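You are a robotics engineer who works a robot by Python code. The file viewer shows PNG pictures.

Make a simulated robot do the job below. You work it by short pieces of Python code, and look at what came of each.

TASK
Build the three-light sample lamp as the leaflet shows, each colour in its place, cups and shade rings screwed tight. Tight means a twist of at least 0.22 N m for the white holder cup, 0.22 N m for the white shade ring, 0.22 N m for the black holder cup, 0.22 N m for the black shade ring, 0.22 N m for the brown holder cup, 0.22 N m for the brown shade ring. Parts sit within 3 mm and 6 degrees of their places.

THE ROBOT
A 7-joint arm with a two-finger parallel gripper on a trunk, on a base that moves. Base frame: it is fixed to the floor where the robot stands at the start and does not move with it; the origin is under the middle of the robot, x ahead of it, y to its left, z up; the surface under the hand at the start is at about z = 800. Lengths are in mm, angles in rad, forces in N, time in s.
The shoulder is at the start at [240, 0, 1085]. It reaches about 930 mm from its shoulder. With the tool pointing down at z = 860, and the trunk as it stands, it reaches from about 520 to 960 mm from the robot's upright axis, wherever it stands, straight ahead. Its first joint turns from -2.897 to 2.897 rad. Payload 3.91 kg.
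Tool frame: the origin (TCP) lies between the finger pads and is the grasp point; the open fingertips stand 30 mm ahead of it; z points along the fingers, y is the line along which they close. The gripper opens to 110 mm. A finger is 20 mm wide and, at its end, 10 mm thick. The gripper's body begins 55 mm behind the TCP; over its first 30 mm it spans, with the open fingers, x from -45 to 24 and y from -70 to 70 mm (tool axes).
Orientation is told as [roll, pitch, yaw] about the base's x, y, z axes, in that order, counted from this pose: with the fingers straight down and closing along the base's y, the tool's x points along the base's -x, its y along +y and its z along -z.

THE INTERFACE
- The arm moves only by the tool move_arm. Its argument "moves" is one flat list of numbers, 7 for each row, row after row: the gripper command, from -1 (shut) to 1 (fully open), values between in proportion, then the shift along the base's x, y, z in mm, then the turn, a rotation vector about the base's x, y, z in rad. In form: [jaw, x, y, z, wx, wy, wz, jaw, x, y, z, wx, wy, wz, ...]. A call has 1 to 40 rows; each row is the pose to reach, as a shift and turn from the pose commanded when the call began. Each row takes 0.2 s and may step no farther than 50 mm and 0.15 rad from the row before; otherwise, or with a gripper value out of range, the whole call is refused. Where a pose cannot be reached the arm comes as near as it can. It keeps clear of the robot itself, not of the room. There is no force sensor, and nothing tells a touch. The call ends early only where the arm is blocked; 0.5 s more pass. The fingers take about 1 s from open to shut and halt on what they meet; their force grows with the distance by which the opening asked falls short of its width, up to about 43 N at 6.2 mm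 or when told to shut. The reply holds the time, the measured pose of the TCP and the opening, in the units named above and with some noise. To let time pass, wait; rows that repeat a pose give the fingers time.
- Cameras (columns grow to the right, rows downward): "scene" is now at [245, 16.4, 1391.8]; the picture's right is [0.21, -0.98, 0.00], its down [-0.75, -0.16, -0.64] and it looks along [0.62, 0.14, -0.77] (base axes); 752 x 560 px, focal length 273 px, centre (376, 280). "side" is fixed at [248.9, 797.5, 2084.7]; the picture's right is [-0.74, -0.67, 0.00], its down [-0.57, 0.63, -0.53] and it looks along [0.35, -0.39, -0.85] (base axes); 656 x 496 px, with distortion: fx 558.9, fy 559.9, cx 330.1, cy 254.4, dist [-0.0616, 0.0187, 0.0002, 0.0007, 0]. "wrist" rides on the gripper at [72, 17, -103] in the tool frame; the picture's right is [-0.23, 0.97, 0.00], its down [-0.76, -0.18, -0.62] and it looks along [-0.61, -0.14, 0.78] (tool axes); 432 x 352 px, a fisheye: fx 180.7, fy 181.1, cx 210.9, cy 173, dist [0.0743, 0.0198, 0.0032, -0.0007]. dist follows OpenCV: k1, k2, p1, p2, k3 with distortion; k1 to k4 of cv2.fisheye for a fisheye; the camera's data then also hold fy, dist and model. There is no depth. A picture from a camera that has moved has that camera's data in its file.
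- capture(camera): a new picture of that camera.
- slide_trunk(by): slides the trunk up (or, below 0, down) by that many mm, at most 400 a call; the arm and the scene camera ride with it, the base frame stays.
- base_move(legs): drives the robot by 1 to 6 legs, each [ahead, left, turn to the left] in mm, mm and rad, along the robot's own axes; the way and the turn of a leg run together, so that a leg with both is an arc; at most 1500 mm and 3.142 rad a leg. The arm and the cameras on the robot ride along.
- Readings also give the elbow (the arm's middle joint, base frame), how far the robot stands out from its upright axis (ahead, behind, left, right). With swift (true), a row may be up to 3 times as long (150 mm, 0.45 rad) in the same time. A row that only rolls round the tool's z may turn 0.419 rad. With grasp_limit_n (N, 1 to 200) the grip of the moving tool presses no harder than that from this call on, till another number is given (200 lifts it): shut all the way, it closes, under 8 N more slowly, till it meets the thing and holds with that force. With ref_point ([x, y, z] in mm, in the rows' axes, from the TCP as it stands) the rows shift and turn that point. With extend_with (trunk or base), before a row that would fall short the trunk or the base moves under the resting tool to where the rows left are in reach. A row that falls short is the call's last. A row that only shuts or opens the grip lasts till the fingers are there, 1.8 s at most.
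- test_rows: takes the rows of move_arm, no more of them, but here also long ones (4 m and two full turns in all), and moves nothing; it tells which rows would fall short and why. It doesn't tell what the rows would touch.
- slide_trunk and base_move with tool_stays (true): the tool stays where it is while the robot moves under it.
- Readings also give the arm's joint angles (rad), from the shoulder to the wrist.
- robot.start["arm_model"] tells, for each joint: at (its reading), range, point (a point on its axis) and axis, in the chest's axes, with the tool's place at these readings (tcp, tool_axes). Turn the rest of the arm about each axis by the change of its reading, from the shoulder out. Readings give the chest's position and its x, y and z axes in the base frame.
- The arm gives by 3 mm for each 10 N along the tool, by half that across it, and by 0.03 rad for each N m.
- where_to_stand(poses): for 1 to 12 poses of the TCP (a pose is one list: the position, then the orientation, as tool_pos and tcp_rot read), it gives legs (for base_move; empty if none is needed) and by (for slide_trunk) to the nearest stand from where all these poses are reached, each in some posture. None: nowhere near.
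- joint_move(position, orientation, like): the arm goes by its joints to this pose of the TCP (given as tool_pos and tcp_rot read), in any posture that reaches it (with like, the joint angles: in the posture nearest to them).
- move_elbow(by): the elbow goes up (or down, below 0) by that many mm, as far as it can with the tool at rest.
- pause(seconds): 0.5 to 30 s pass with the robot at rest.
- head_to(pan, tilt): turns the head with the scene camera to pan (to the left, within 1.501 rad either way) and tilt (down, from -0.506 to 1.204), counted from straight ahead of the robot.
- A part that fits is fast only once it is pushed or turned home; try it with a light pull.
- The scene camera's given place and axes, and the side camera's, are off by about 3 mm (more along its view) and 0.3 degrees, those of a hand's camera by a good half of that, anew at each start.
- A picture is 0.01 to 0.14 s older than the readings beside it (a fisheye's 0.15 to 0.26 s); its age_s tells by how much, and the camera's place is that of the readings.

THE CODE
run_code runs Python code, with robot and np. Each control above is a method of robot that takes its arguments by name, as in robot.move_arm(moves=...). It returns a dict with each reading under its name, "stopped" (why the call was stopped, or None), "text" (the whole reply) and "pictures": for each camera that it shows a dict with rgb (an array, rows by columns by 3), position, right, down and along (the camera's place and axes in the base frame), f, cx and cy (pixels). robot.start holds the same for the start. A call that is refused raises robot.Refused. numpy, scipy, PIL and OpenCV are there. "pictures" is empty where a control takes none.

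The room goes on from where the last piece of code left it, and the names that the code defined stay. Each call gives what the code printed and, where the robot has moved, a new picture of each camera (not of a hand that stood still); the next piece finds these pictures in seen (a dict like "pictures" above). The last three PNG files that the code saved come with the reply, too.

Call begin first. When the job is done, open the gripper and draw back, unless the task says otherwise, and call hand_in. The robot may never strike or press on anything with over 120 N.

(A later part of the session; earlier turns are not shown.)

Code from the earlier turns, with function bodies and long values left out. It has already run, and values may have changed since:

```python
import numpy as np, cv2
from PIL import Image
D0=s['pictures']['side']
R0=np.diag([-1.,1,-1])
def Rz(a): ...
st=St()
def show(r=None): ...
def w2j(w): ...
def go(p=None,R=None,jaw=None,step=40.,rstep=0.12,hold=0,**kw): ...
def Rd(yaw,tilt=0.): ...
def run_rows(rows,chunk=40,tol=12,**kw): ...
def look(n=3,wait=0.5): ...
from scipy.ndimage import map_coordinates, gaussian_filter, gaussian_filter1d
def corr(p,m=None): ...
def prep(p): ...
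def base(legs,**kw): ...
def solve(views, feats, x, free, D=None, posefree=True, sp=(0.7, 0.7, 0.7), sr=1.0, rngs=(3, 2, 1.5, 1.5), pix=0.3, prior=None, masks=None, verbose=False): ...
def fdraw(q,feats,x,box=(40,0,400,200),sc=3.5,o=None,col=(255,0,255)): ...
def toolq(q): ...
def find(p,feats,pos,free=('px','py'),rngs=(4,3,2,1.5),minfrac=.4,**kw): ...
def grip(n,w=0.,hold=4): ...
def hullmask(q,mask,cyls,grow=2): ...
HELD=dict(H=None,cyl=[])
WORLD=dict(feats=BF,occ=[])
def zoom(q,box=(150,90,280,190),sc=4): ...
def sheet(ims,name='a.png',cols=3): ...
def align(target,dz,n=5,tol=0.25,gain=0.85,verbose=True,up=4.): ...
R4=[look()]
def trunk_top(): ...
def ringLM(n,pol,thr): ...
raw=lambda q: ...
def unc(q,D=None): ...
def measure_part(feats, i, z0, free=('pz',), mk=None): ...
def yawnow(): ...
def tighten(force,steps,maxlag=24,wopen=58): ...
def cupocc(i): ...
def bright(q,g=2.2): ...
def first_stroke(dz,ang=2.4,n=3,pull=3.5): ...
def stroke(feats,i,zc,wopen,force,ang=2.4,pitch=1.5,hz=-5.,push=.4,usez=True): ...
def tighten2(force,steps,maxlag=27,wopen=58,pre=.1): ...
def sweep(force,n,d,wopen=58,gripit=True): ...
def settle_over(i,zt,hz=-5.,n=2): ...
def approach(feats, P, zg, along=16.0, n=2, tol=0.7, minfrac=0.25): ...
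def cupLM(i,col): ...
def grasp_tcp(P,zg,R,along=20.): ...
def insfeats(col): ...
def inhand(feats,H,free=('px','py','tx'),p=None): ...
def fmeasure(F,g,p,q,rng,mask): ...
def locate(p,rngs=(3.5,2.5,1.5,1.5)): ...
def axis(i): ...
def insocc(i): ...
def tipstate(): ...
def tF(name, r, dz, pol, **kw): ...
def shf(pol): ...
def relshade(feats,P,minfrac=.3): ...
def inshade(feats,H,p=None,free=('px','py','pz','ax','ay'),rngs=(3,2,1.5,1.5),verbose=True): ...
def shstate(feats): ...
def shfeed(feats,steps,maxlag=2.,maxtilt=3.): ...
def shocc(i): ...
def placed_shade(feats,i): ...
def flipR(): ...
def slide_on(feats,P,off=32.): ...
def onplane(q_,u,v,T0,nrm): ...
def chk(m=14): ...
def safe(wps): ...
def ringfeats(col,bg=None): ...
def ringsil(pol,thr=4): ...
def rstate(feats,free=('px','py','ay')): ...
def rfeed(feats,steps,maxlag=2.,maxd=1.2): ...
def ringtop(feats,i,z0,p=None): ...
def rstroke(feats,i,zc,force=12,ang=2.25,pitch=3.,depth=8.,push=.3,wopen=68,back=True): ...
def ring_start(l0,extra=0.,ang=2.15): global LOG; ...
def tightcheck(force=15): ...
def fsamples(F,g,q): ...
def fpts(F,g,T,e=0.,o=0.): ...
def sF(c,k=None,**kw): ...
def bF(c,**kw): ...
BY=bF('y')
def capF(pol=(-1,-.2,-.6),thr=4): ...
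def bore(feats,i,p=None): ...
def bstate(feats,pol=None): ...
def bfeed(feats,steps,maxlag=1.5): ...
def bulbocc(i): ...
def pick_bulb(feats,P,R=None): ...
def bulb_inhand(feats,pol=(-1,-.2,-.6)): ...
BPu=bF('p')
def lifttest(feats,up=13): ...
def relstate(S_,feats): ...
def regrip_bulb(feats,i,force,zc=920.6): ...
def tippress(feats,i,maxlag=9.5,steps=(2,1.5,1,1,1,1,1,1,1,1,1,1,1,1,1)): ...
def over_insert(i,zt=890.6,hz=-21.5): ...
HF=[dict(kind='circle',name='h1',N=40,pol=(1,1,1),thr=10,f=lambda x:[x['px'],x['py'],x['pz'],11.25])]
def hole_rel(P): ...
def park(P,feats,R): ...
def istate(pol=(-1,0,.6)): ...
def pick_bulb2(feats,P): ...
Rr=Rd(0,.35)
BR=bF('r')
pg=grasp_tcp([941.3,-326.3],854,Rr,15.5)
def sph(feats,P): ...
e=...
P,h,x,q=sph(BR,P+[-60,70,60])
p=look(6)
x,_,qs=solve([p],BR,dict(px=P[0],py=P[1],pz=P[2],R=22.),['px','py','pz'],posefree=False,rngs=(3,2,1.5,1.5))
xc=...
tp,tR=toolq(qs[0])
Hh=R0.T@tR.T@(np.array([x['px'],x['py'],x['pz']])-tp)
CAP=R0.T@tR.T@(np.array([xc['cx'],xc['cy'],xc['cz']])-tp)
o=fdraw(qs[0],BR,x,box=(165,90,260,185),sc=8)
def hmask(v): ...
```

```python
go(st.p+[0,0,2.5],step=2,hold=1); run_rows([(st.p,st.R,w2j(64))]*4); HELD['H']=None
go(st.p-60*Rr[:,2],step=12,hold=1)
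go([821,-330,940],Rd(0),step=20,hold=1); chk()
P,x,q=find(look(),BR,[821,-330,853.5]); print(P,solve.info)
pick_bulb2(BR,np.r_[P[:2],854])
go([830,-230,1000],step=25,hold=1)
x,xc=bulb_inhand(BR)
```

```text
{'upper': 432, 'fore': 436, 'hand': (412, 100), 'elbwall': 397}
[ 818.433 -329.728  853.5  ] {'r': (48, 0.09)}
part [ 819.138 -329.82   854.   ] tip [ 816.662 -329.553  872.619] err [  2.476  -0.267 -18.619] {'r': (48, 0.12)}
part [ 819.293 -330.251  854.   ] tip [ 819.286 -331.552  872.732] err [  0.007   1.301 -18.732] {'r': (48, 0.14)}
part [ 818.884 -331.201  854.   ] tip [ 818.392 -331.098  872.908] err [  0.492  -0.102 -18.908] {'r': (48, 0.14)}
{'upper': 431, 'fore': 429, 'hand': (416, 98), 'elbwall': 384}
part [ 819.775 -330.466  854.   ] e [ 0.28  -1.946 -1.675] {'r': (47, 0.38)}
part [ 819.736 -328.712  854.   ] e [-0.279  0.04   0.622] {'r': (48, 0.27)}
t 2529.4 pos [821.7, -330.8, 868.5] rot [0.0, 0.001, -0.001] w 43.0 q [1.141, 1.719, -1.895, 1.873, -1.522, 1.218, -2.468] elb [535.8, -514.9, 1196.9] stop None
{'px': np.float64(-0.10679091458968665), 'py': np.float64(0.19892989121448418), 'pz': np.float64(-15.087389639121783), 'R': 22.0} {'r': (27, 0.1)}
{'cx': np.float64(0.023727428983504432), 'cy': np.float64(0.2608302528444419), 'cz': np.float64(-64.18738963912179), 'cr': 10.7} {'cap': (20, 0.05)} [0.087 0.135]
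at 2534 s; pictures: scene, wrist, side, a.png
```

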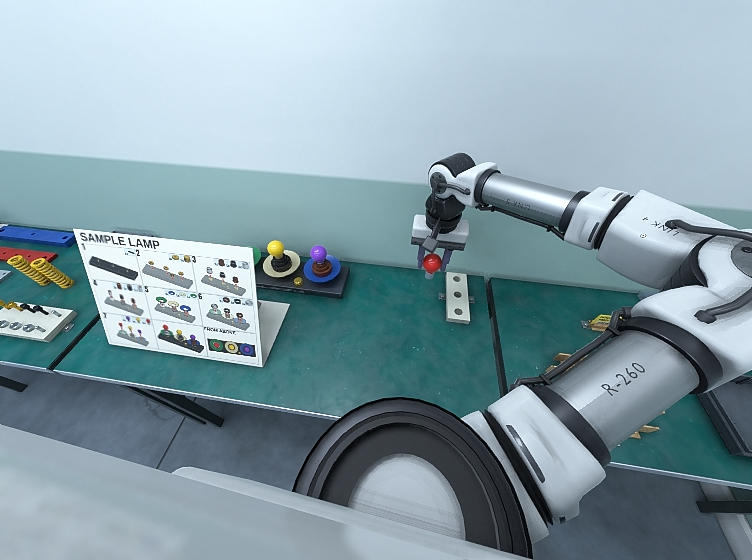

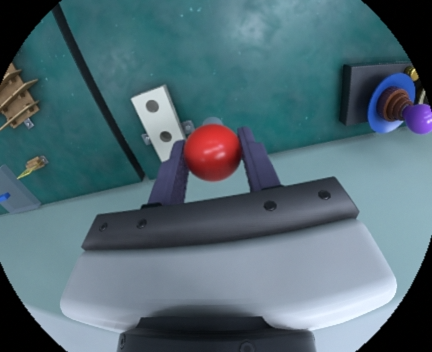

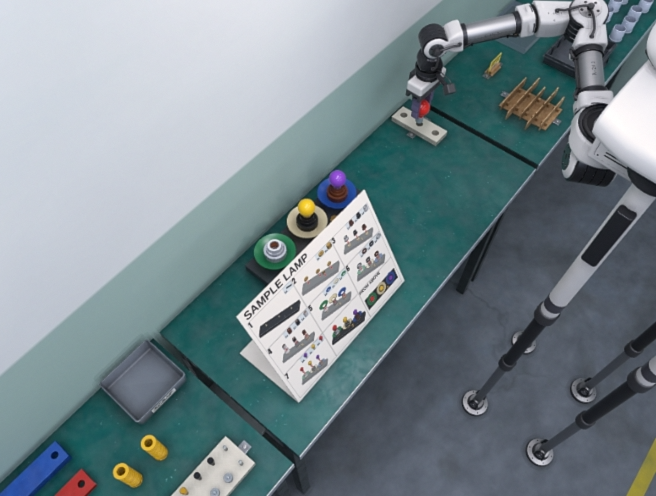

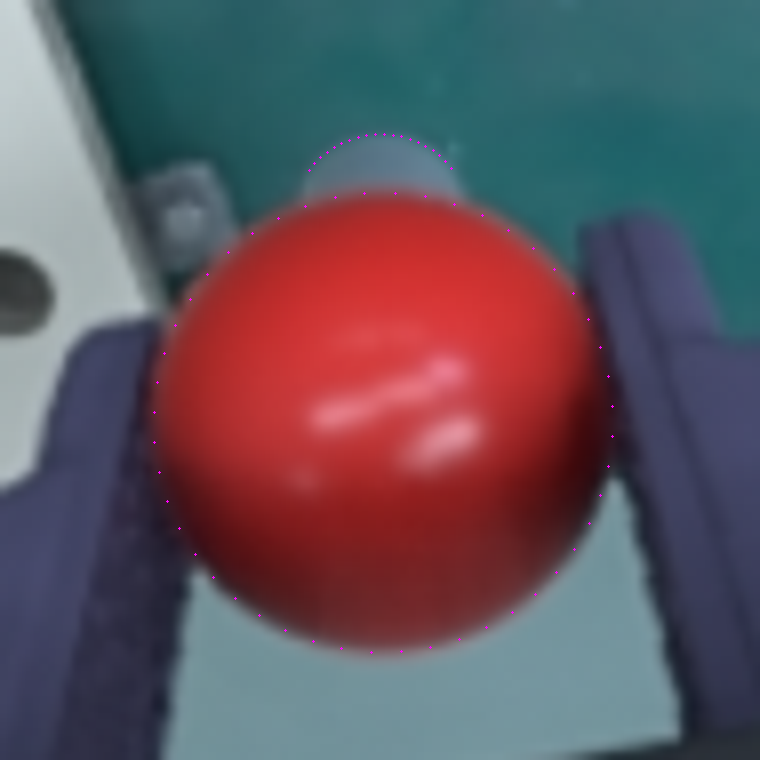

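```python
HELD['H']=np.array([xc['cx'],xc['cy'],x['pz']]); CAP=np.array([xc['cx'],xc['cy'],xc['cz']])
go([855,-120,1040],step=25,hold=1); chk()
bx,by,bh=st.last['robot x, y, heading']; d=Rz(-bh)@np.array([126-bx,71-by,0]); base([[d[0],d[1],0]],tool_stays=True); trunk_top()
go([855,-120,1045],Rd(0),step=25,hold=1); show(); chk()
a=axis(1)
wps=[(np.array([866,40,1045.]),Rd(0),st.jaw),(np.array([866,200,1045.]),Rd(0),st.jaw),(np.array([a[0],a[1],1045.]),Rd(0),st.jaw),(np.array([a[0],a[1],980.]),Rd(0),st.jaw),(np.array([a[0],a[1],932.]),Rd(0),st.jaw)]
safe(wps)
for p,R,j in wps[:2]:
    go(p,R,j,step=25,hold=1); chk()
show()
```

```text
{'upper': 431, 'fore': 286, 'hand': (221, 56), 'elbwall': 279}
base [130.9, 69.1, -0.028] None
trunk [269.8, 64.8, 1165.2]
t 2542.8 pos [855.9, -120.7, 1045.3] rot [-0.001, 0.001, -0.002] w 43.0 q [1.204, 1.82, -1.574, 1.707, -1.325, 1.534, -2.667] elb [516.8, -255.1, 1255.5] stop None
{'upper': 301, 'fore': 290, 'hand': (224, 54), 'elbwall': 389}
every row is in reach
{'upper': 287, 'fore': 193, 'hand': (98, 36), 'elbwall': 309}
{'upper': 234, 'fore': 145, 'hand': (69, 33), 'elbwall': 229}
t 2546.5 pos [863.8, 199.2, 1045.0] rot [-0.001, 0.001, -0.002] w 43.0 q [0.583, 1.855, -1.602, 1.73, -1.295, 1.499, -2.033] elb [672.9, -105.1, 1265.2] stop None
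at 2547 s; pictures: scene, wrist, side
```

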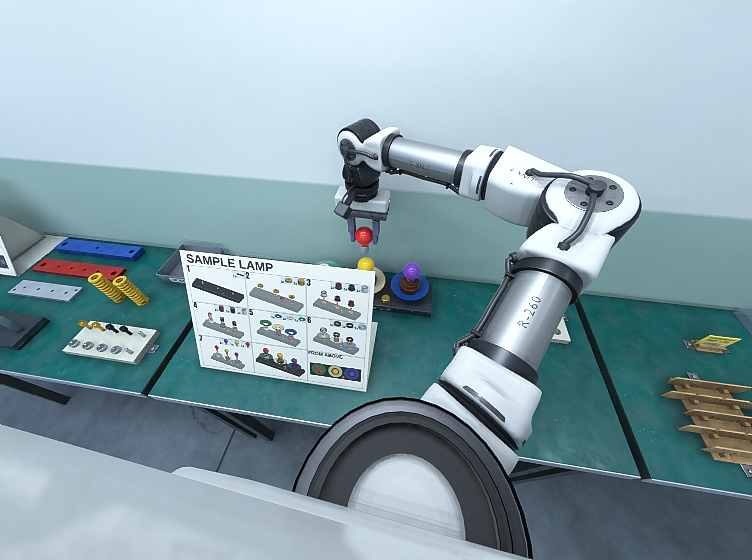

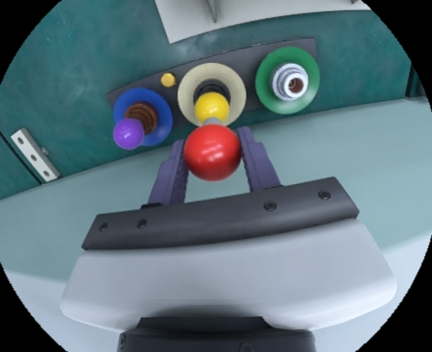

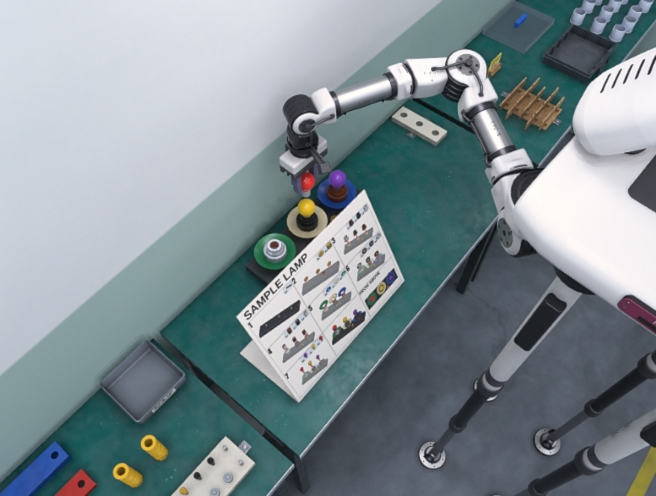

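```python
go([a[0],a[1],1045],step=20,hold=1); chk()
go([a[0],a[1],1010],step=15,hold=1); chk()
go([a[0],a[1],980],step=12,hold=1); chk()
q,W,e=align(a[:2],-50,n=1,tol=.8,up=0)
go(st.p+[0,0,894-W[2]],step=8,hold=1); chk()
q,W,e=align(a[:2],-50,n=4,tol=.35,up=3); show()
sheet([zoom(q,(160,80,265,190),7)])
```

```text
{'upper': 172, 'fore': 136, 'hand': (73, 28), 'elbwall': 188}
{'upper': 160, 'fore': 111, 'hand': (47, 30), 'elbwall': 184}
{'upper': 150, 'fore': 92, 'hand': (42, 28), 'elbwall': 180}
 held [861.318 324.65  914.858] err [ 1.417 -0.202] rpy [-0.9  1.2 -2.8] sd [0.22  0.218 0.205] {'foot': (48, 0.09), 'footR': (14, 0.09), 'knob': (15, 0.38), 'front': (47, 0.08), 'left': (15, 0.23), 'sgreen': (26, 0.13), 'scream': (30, 0.29), 'sblue': (32, 0.29)}
 held [862.181 324.791 914.767] err [ 0.554 -0.343] rpy [-1.6 -0.1 -2.9] sd [0.221 0.221 0.203] 
{'upper': 143, 'fore': 78, 'hand': (42, 28), 'elbwall': 178}
 held [861.953 323.675 894.055] err [0.782 0.773] rpy [-2.2  0.1 -2.6] sd [0.199 0.201 0.185] {'foot': (44, 0.12), 'footR': (14, 0.11), 'knob': (15, 0.61), 'front': (51, 0.12), 'left': (16, 0.15), 'sgreen': (25, 0.13), 'scream': (29, 0.24), 'sblue': (27, 0.3)}
 held [863.891 324.635 894.703] err [-1.156 -0.187] rpy [-1.7  0.2 -2.6] sd [0.203 0.205 0.186] 
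 held [862.704 324.452 895.198] err [ 0.031 -0.003] rpy [-2.4  0.1 -2.7] sd [0.201 0.202 0.185] 
t 2556.9 pos [863.8, 324.6, 960.0] rot [0.0, 0.001, -0.002] w 43.0 q [0.257, 1.747, -1.749, 1.569, -1.391, 1.396, -1.885] elb [725.6, -3.8, 1223.5] stop None
at 2557 s; pictures: scene, wrist, side, a.png
```

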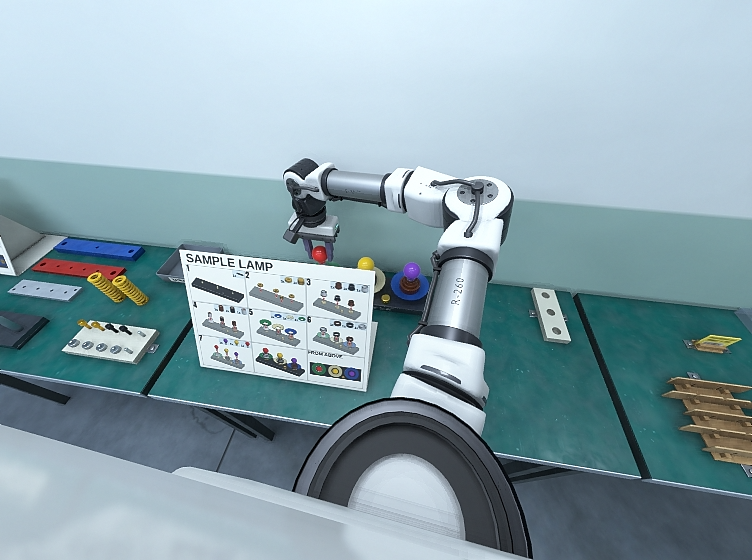

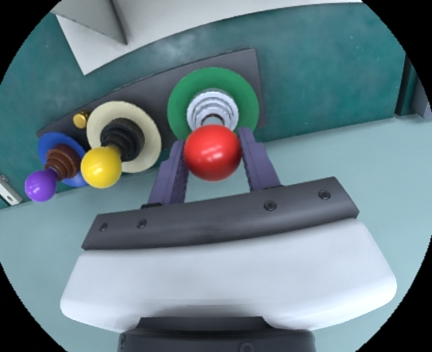

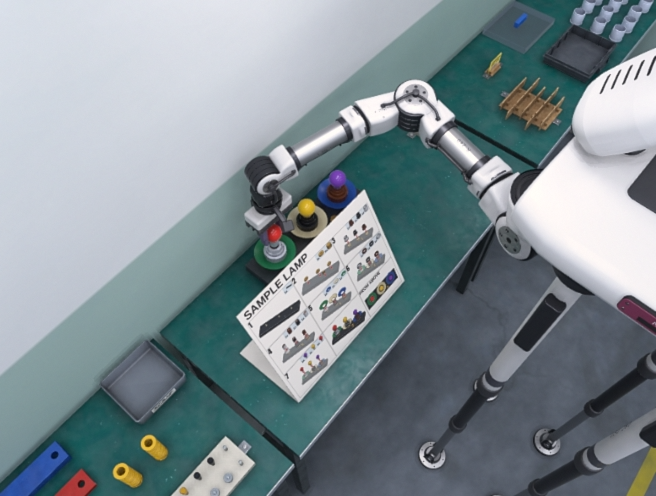

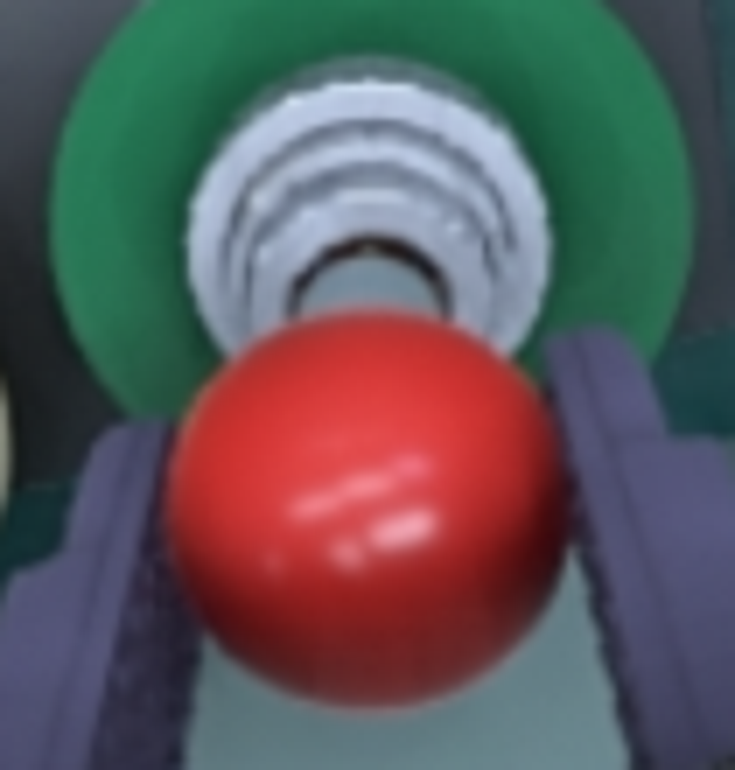

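```python
q,W,l,l0=bfeed(BR,[3.5,2,2,2,4,4,3,1.5,1,1,1,1,1,1,1,1],maxlag=2.3)
```

```text
globe [862.69 324.57 945.22] lag [-1.  -0.4  1.1] slip z -0.3 w 43.0 yaw 0.00 lag -3 {'r': (27, 0.1)}
globe [862.51 324.41 941.46] lag [-1.1 -0.6  0.8] slip z -0.3 w 43.0 yaw 0.00 lag -3 {'r': (27, 0.13)}
globe [862.53 324.56 939.3 ] lag [-1.1 -0.4  0.7] slip z -0.3 w 43.0 yaw 0.00 lag -2 {'r': (27, 0.11)}
globe [862.47 324.32 938.03] lag [-1.2 -0.7  1.4] slip z -0.3 w 43.0 yaw 0.00 lag -2 {'r': (27, 0.09)}
globe [862.74 324.37 935.9 ] lag [-0.9 -0.6  1.3] slip z -0.3 w 43.0 yaw 0.00 lag -3 {'r': (27, 0.1)}
globe [862.78 324.3  932.16] lag [-0.9 -0.7  1.5] slip z -0.3 w 43.0 yaw 0.00 lag -3 {'r': (27, 0.13)}
globe [862.76 324.17 928.51] lag [-0.9 -0.8  1.9] slip z -0.3 w 43.0 yaw 0.00 lag -2 {'r': (27, 0.1)}
globe [862.76 324.11 925.44] lag [-0.9 -0.9  1.8] slip z -0.3 w 43.0 yaw 0.00 lag -3 {'r': (27, 0.08)}
globe [863.47 324.52 923.26] lag [-0.2 -0.5  1.1] slip z -0.4 w 43.0 yaw 0.00 lag -2 {'r': (27, 0.07)}
globe [862.62 324.34 921.73] lag [-1.  -0.7  0.6] slip z -0.4 w 43.0 yaw 0.00 lag -3 {'r': (27, 0.08)}
globe [862.33 324.27 920.97] lag [-1.4 -0.7  0.8] slip z -0.4 w 43.0 yaw 0.00 lag -3 {'r': (27, 0.06)}
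globe [862.55 324.64 920.73] lag [-1.1 -0.4  1.6] slip z -0.4 w 43.2 yaw 0.00 lag -2 {'r': (27, 0.08)}
globe [862.53 324.67 920.68] lag [-1.2 -0.3  2.5] slip z -0.4 w 43.2 yaw 0.00 lag -2 {'r': (27, 0.07)}
globe [862.47 324.66 920.68] lag [-1.2 -0.4  3.5] slip z -0.3 w 43.2 yaw 0.00 lag -3 {'r': (27, 0.07)}
  resistance
at 2571 s; pictures: scene, wrist, side, a.png
```

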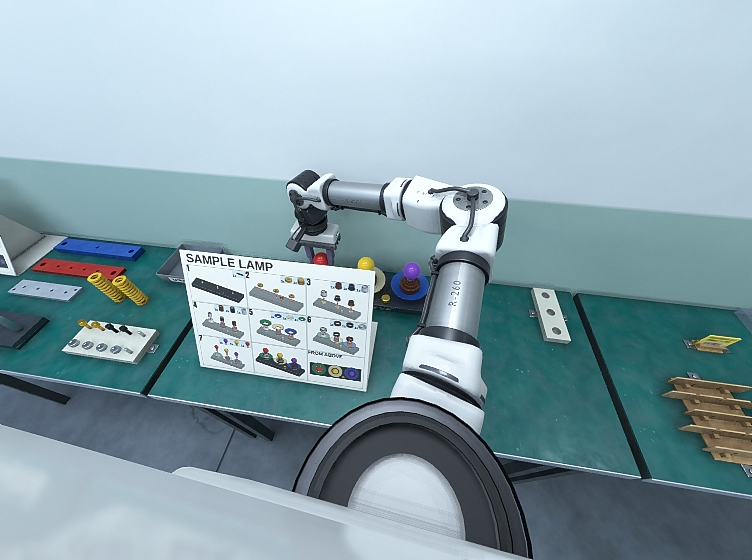

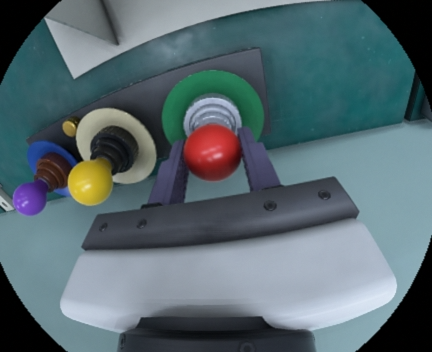

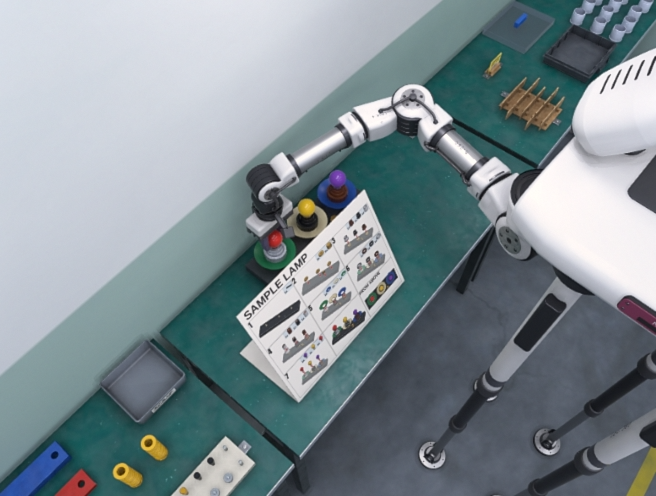

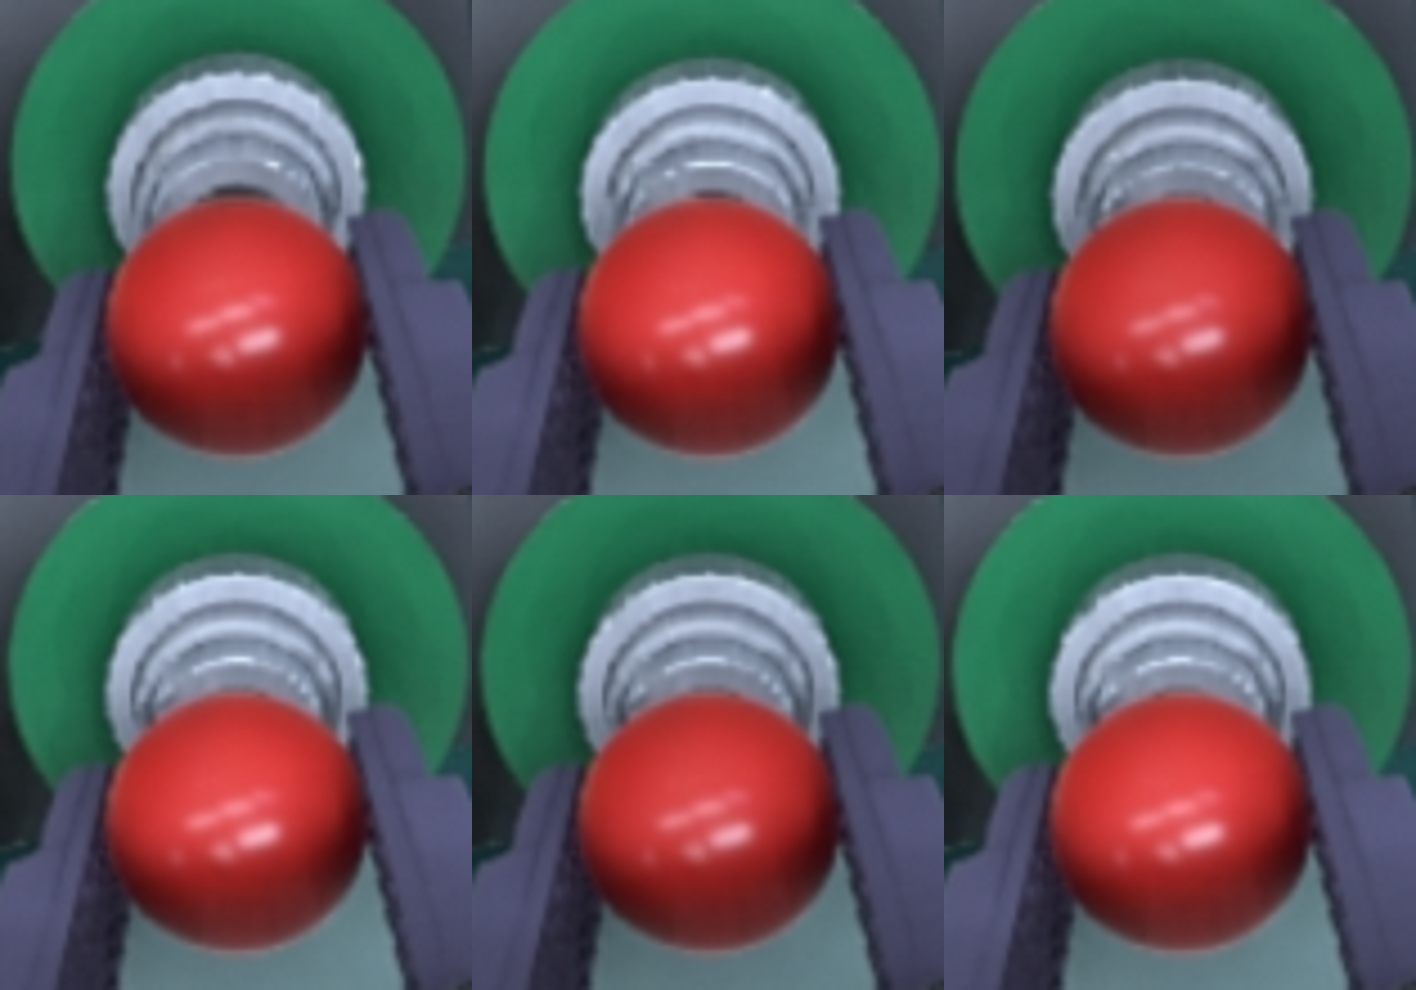

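```python
zp=st.p[2]
for d in (2.5,.7,.7):
    go(st.p+[0,0,d],step=1.5,hold=1); bstate(BR)
go([st.p[0],st.p[1],zp],step=1.5,hold=1); bstate(BR)
go(st.p+[0,0,2.2],step=1.5,hold=1); bstate(BR)
run_rows([(st.p,st.R,w2j(60))]*4); HELD['H']=None
# free-air lag while rising in the same small steps, for comparison with the pull
WORLD['occ']=WORLD['occ']+bulbocc(1)
for d in (0,.7,.7,.7,.7,.7):
    if d: go(st.p+[0,0,d],step=1.5,hold=1)
    q=locate(look()); print('free lag',np.round(toolq(q)[0]-st.p,2))
```

```text
globe [862.55 324.75 920.62] lag [-1.1 -0.3  1. ] slip z -0.3 w 43.0 yaw 0.00 lag -3 {'r': (27, 0.07)}
globe [862.63 324.73 920.62] lag [-1.  -0.3  0.3] slip z -0.3 w 43.0 yaw 0.00 lag -3 {'r': (27, 0.05)}
globe [862.86 324.74 920.67] lag [-0.8 -0.3 -0.4] slip z -0.3 w 43.0 yaw 0.00 lag -3 {'r': (27, 0.07)}
globe [862.88 324.81 920.64] lag [-0.8 -0.2  3.5] slip z -0.4 w 43.0 yaw 0.00 lag -3 {'r': (27, 0.1)}
globe [862.83 324.76 920.65] lag [-0.8 -0.3  1.3] slip z -0.3 w 43.0 yaw 0.00 lag -3 {'r': (27, 0.07)}
free lag [-0.82 -0.24  1.23]
free lag [-0.85 -0.21  1.5 ]
free lag [-0.84 -0.2   0.76]
free lag [-0.84 -0.19  1.16]
free lag [-0.84 -0.15  1.42]
free lag [-0.66 -0.17  1.53]
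at 2584 s; pictures: scene, wrist, side
```

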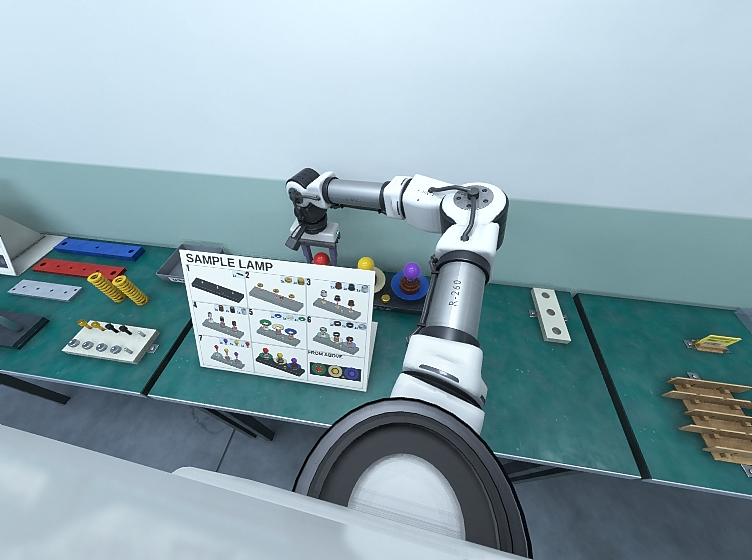

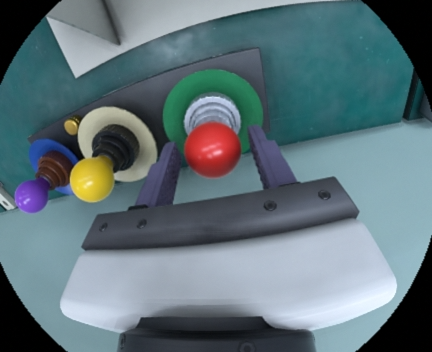

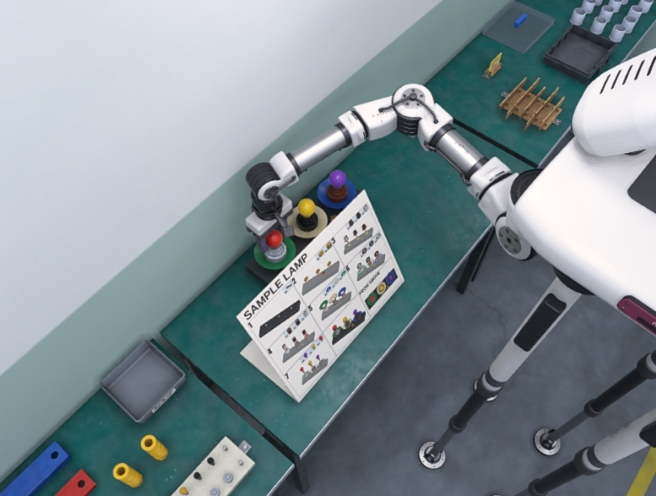

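```python
go(st.p+[0,0,42],step=8); go([st.p[0],st.p[1],1010],step=15,hold=1); chk()
def bulbpos(feats,i):
    p=look(4); q=locate(p); a=axis(i)
    x,_,_=solve([q],feats,dict(px=a[0],py=a[1],pz=920.7,R=22.),['px','py','pz'],posefree=False,masks=[p['mask']],rngs=(3,2,1.5,1.5))
    print(i,'globe - axis',np.round([x['px']-a[0],x['py']-a[1]],2),'z %.1f'%x['pz'],solve.info); return q
qs3=[]
for f,i in((BR,1),(BY,2),(BPu,3)):
    a=axis(i); go([a[0],a[1],1010],step=25,hold=1); chk(); qs3.append(bulbpos(f,i))
sheet([zoom(bright(q_,1.2),(150,55,280,175),4) for q_ in qs3])
import linecache
mine=go.__code__.co_filename; print(mine, bulbpos.__code__.co_filename)
```

```text
{'upper': 159, 'fore': 110, 'hand': (49, 28), 'elbwall': 183}
{'upper': 160, 'fore': 111, 'hand': (47, 29), 'elbwall': 184}
1 globe - axis [0.45 0.09] z 918.4 {'r': (48, 0.15)}
{'upper': 228, 'fore': 122, 'hand': (46, 31), 'elbwall': 227}
2 globe - axis [0.36 0.33] z 918.4 {'y': (48, 0.11)}
{'upper': 275, 'fore': 156, 'hand': (58, 31), 'elbwall': 287}
3 globe - axis [-0.65  0.82] z 921.3 {'p': (46, 0.28)}
code4 code227
at 2591 s; pictures: scene, wrist, side, a.png
```

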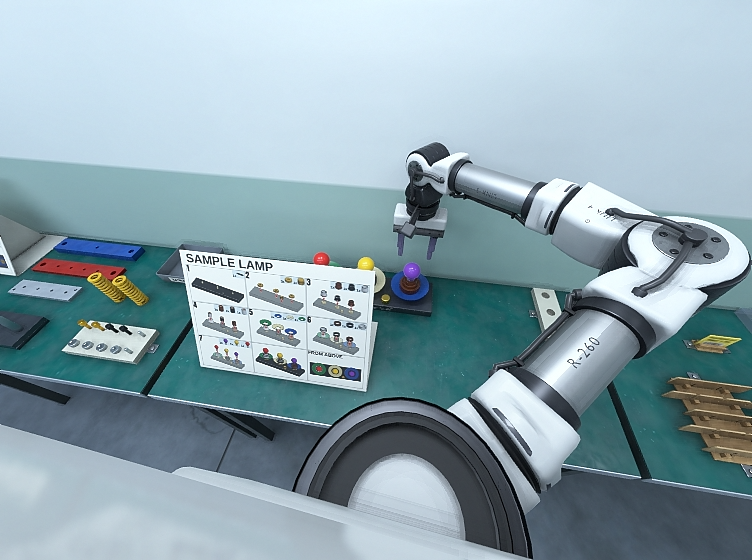

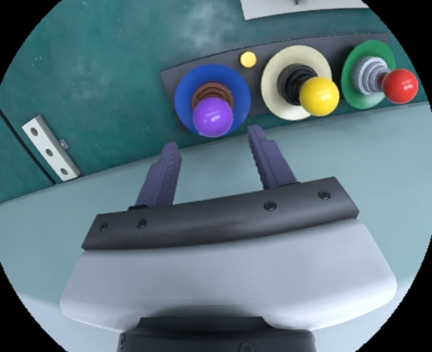

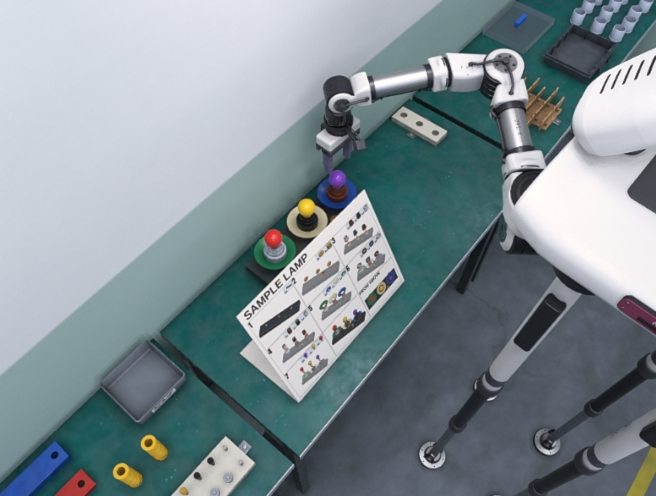

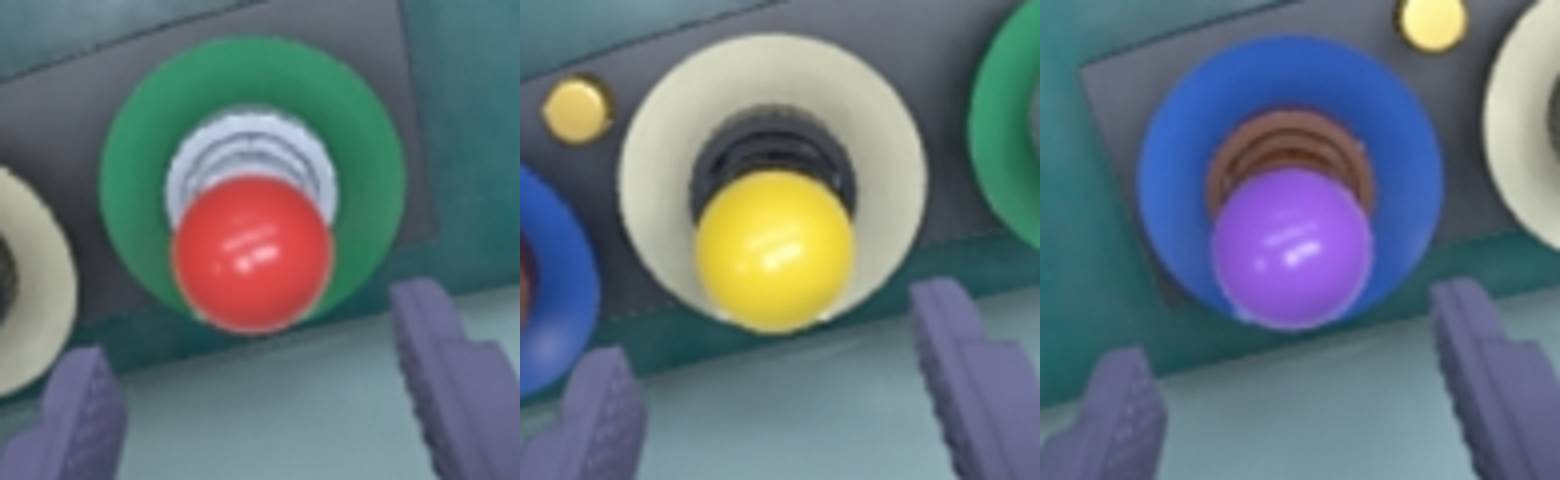

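```python
hits=[]
for k in range(1,228):
    s=''.join(linecache.getlines('code%d'%k))
    if 'knob' in s.lower() or 'KN' in s: hits.append((k,len(s)))
print(hits)
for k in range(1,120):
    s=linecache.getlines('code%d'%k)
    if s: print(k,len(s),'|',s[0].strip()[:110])
```

```text
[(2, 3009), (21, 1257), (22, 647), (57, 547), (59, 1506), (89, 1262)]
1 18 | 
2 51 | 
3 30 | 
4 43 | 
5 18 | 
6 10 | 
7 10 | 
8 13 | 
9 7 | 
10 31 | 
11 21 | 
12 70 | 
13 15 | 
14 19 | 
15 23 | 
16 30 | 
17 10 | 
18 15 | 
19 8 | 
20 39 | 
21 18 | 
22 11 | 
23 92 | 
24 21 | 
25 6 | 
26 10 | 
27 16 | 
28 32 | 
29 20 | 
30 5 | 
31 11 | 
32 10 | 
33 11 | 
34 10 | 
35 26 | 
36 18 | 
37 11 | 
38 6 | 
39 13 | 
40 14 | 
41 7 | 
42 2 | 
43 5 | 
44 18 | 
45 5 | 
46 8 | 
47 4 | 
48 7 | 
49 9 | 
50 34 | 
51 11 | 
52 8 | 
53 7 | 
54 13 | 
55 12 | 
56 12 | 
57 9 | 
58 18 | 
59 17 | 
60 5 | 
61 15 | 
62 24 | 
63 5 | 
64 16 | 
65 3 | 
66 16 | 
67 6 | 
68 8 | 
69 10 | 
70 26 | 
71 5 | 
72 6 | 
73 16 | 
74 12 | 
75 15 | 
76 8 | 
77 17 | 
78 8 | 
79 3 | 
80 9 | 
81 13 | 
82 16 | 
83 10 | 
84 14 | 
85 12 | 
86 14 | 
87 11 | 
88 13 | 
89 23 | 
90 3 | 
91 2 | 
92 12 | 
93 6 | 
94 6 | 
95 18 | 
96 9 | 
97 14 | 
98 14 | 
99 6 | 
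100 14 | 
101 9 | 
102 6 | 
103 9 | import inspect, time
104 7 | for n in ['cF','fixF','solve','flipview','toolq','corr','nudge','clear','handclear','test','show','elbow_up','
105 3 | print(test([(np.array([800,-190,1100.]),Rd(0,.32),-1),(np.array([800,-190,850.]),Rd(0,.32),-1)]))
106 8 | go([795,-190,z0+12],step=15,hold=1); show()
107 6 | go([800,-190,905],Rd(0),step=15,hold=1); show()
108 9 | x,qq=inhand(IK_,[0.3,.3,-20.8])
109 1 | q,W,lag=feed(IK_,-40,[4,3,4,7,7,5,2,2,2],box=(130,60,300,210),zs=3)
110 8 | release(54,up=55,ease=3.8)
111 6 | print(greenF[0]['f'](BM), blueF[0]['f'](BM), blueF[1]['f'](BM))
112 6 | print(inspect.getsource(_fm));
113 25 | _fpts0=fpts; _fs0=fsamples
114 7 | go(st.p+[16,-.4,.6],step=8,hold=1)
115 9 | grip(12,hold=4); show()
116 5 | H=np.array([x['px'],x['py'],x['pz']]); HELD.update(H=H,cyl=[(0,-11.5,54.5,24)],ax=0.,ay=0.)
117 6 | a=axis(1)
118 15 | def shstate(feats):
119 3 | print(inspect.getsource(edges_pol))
at 2591 s; pictures: none, as the robot has not moved
```

```python
import os
fs=sorted(os.listdir('pics')); print(len(fs),fs[:12],fs[-12:])
print({k:(v if k!='rgb' else '') for k,v in R4[0].items() if k in('file','path','age_s','keys','cmd','w')}); print(list(R4[0].keys()))
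```

```text
7724 ['000_scene.json', '000_scene.png', '000_side.json', '000_side.png', '000_wrist.json', '000_wrist.png', '001_scene.json', '001_scene.png', '001_side.json', '001_side.png', '001_wrist.json', '001_wrist.png'] ['984_wrist.json', '984_wrist.png', '989_wrist.json', '989_wrist.png', '990_wrist.json', '990_wrist.png', '994_wrist.json', '994_wrist.png', '995_wrist.json', '995_wrist.png', '996_wrist.json', '996_wrist.png']
{'age_s': 0.178, 'keys': ['stopped', 'text', 'taken', 'pictures'], 'cmd': (array([865.725, 324.518, 909.985]), array([[-1., -0., -0.],
       [-0.,  1., -0.],
       [ 0.,  0., -1.]])), 'w': 60.2}
['position', 'right', 'down', 'along', 'f', 'cx', 'cy', 'fy', 'dist', 'model', 'age_s', 'rgb', 'all', 'keys', 'cmd', 'w', 'q', 'tp', 'tR', 'fl', 'mask']
at 2591 s; pictures: none, as the robot has not moved
```

```python
import json
ws=sorted(int(f.split('_')[0]) for f in fs if f.endswith('_wrist.json'))
j=json.load(open('pics/%03d_wrist.json'%ws[5])); print(j)
rows=[]
for n in ws:
    if n>1100: break
    j=json.load(open('pics/%03d_wrist.json'%n)); rows.append((n,np.array(j['position'])))
def near(c,r,zr): return [(n,p) for n,p in rows if np.linalg.norm(p[:2]-c)<r and zr[0]<p[2]<zr[1]]
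print('ros1'); 
for n,p in near(np.array([791,341.]),6,(950,985))[:70]: print(n,p)
ck=np.array([824.3,136.3])+(Rz(.75)@np.array([-72,17,0]))[:2]
print('knob',ck)
for n,p in near(ck,6,(950,985))[:70]: print(n,p)
```

```text
{'position': [508.4, 213.7, 1097.3], 'right': [0.1809, 0.9741, 0.1356], 'down': [0.2282, -0.1758, 0.9576], 'along': [0.9567, -0.1422, -0.2541], 'f': 180.7, 'cx': 210.9, 'cy': 173.0, 'fy': 181.1, 'dist': [0.0743, 0.0198, 0.0032, -0.0007], 'model': 'fisheye', 'age_s': 0.169}
ros1
725 [792.9 340.5 979.8]
726 [792.9 340.5 979.8]
727 [792.9 340.5 979.8]
730 [791.7 342.7 980.2]
731 [791.7 342.7 980.2]
732 [791.7 342.7 980.2]
735 [791.7 342.6 980.1]
736 [791.7 342.6 980.1]
737 [791.7 342.6 980.1]
740 [792.1 340.7 980.2]
741 [792.1 340.7 980.2]
742 [792.1 340.7 980.2]
745 [791.4 341.  981. ]
746 [791.4 341.  981. ]
747 [791.4 341.  981. ]
749 [791.4 341.  981.1]
750 [791.4 341.  981.1]
751 [791.4 341.  981.1]
754 [791.  341.3 974.8]
755 [791.  341.3 974.8]
756 [791.  341.3 974.8]
759 [791.5 341.6 973.4]
760 [791.5 341.6 973.4]
761 [791.5 341.6 973.4]
764 [791.7 340.3 966.8]
765 [791.7 340.3 966.8]
766 [791.7 340.3 966.8]
769 [791.3 341.2 963.6]
770 [791.3 341.2 963.6]
771 [791.3 341.2 963.6]
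774 [791.2 341.2 963.6]
775 [791.2 341.2 963.6]
776 [791.2 341.2 963.6]
777 [791.2 341.2 963.6]
780 [791.1 341.  963.5]
781 [791.1 341.  963.5]
782 [791.1 341.  963.5]
785 [791.6 339.6 963.8]
786 [791.6 339.6 963.8]
787 [791.6 339.6 963.8]
790 [791.7 340.5 966.5]
791 [791.7 340.5 966.5]
792 [791.7 340.5 966.5]
795 [791.9 341.1 963. ]
796 [791.9 341.1 963. ]
797 [791.9 341.1 963. ]
knob [760.031  99.661]
532 [759.4  96.7 976.8]
533 [759.4  96.7 976.8]
534 [759.4  96.7 976.8]
537 [758.6  99.1 976.3]
538 [758.6  99.1 976.3]
539 [758.6  99.1 976.3]
542 [759.6  97.8 977.4]
543 [759.6  97.8 977.4]
544 [759.6  97.8 977.4]
547 [758.6  99.2 978.1]
548 [758.6  99.2 978.1]
549 [758.6  99.2 978.1]
552 [758.1  98.1 977.4]
553 [758.1  98.1 977.4]
554 [758.1  98.1 977.4]
557 [758.   98.9 977.6]
558 [758.   98.9 977.6]
559 [758.   98.9 977.6]
561 [758.   98.9 977.6]
562 [758.   98.9 977.6]
563 [758.   98.9 977.6]
566 [759.2  98.4 973.8]
567 [759.2  98.4 973.8]
568 [759.2  98.4 973.8]
571 [759.5  97.5 970.6]
572 [759.5  97.5 970.6]
573 [759.5  97.5 970.6]
576 [759.3  99.3 968.9]
577 [759.3  99.3 968.9]
578 [759.3  99.3 968.9]
581 [759.6  98.8 967.9]
582 [759.6  98.8 967.9]
583 [759.6  98.8 967.9]
584 [759.6  98.8 967.9]
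586 [759.6  98.8 967.9]
587 [759.6  98.8 967.9]
588 [759.6  98.8 967.9]
591 [759.1  98.2 967.1]
592 [759.1  98.2 967.1]
593 [759.1  98.2 967.1]
596 [759.4  98.6 966.3]
597 [759.4  98.6 966.3]
598 [759.4  98.6 966.3]
601 [759.2  98.5 966.2]
602 [759.2  98.5 966.2]
603 [759.2  98.5 966.2]
606 [758.5  98.  965.4]
607 [758.5  98.  965.4]
608 [758.5  98.  965.4]
611 [758.4  97.9 965.3]
612 [758.4  97.9 965.3]
613 [758.4  97.9 965.3]
614 [758.4  97.9 965.3]
617 [758.3  98.1 965.3]
618 [758.3  98.1 965.3]
619 [758.3  98.1 965.3]
622 [758.3  98.1 965.3]
623 [758.3  98.1 965.3]
624 [758.3  98.1 965.3]
627 [758.4  98.1 965.4]
628 [758.4  98.1 965.4]
629 [758.4  98.1 965.4]
632 [758.5  98.2 965.4]
633 [758.5  98.2 965.4]
634 [758.5  98.2 965.4]
635 [758.5  98.2 965.4]
at 2591 s; pictures: none, as the robot has not moved
```

```python
wps=[(np.array([868,70,1050.]),Rd(0),w2j(60)),(np.array([850,-60,1060.]),Rd(0),1.),(np.array([740,-130,1100.]),Rd(-.3),1.)]
safe(wps)
for p,R,j in wps:
    go(p,R,j,step=25,hold=1); chk()
robot.pause(seconds=1.5); show()
def avg(cam,n=6): return np.mean([robot.capture(camera=cam)['pictures'][cam]['rgb'].astype(float) for _ in range(n)],0)
S=avg('scene'); Sd=avg('side')
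Image.fromarray(S[235:400,170:450].clip(0,255).astype(np.uint8)).resize((1400,825),Image.LANCZOS).save('a.png')
Image.fromarray(np.hstack([D0['rgb'],Sd.clip(0,255).astype(np.uint8)])).resize((1706,645),Image.LANCZOS).save('b.png')
d=np.abs(gaussian_filter(Sd*D0['rgb'][:120,:200].mean()/Sd[:120,:200].mean(),(.7,.7,0))-gaussian_filter(D0['rgb'].astype(float),(.7,.7,0))).max(-1)
Image.fromarray(np.clip(d*4,0,255).astype(np.uint8)).resize((1312,992),Image.LANCZOS).save('c.png')
```

```text
every row is in reach
{'upper': 282, 'fore': 184, 'hand': (84, 35), 'elbwall': 296}
{'upper': 300, 'fore': 252, 'hand': (173, 56), 'elbwall': 372}
{'upper': 302, 'fore': 304, 'hand': (209, 170), 'elbwall': 499}
t 2595.4 pos [740.4, -128.1, 1099.4] rot [-0.005, -0.002, -0.297] w 109.8 q [1.522, 1.876, -1.377, 2.032, -1.216, 1.606, -2.325] elb [413.6, -276.9, 1282.6] stop None
at 2597 s; pictures: scene, wrist, side, a.png, b.png, c.png
```

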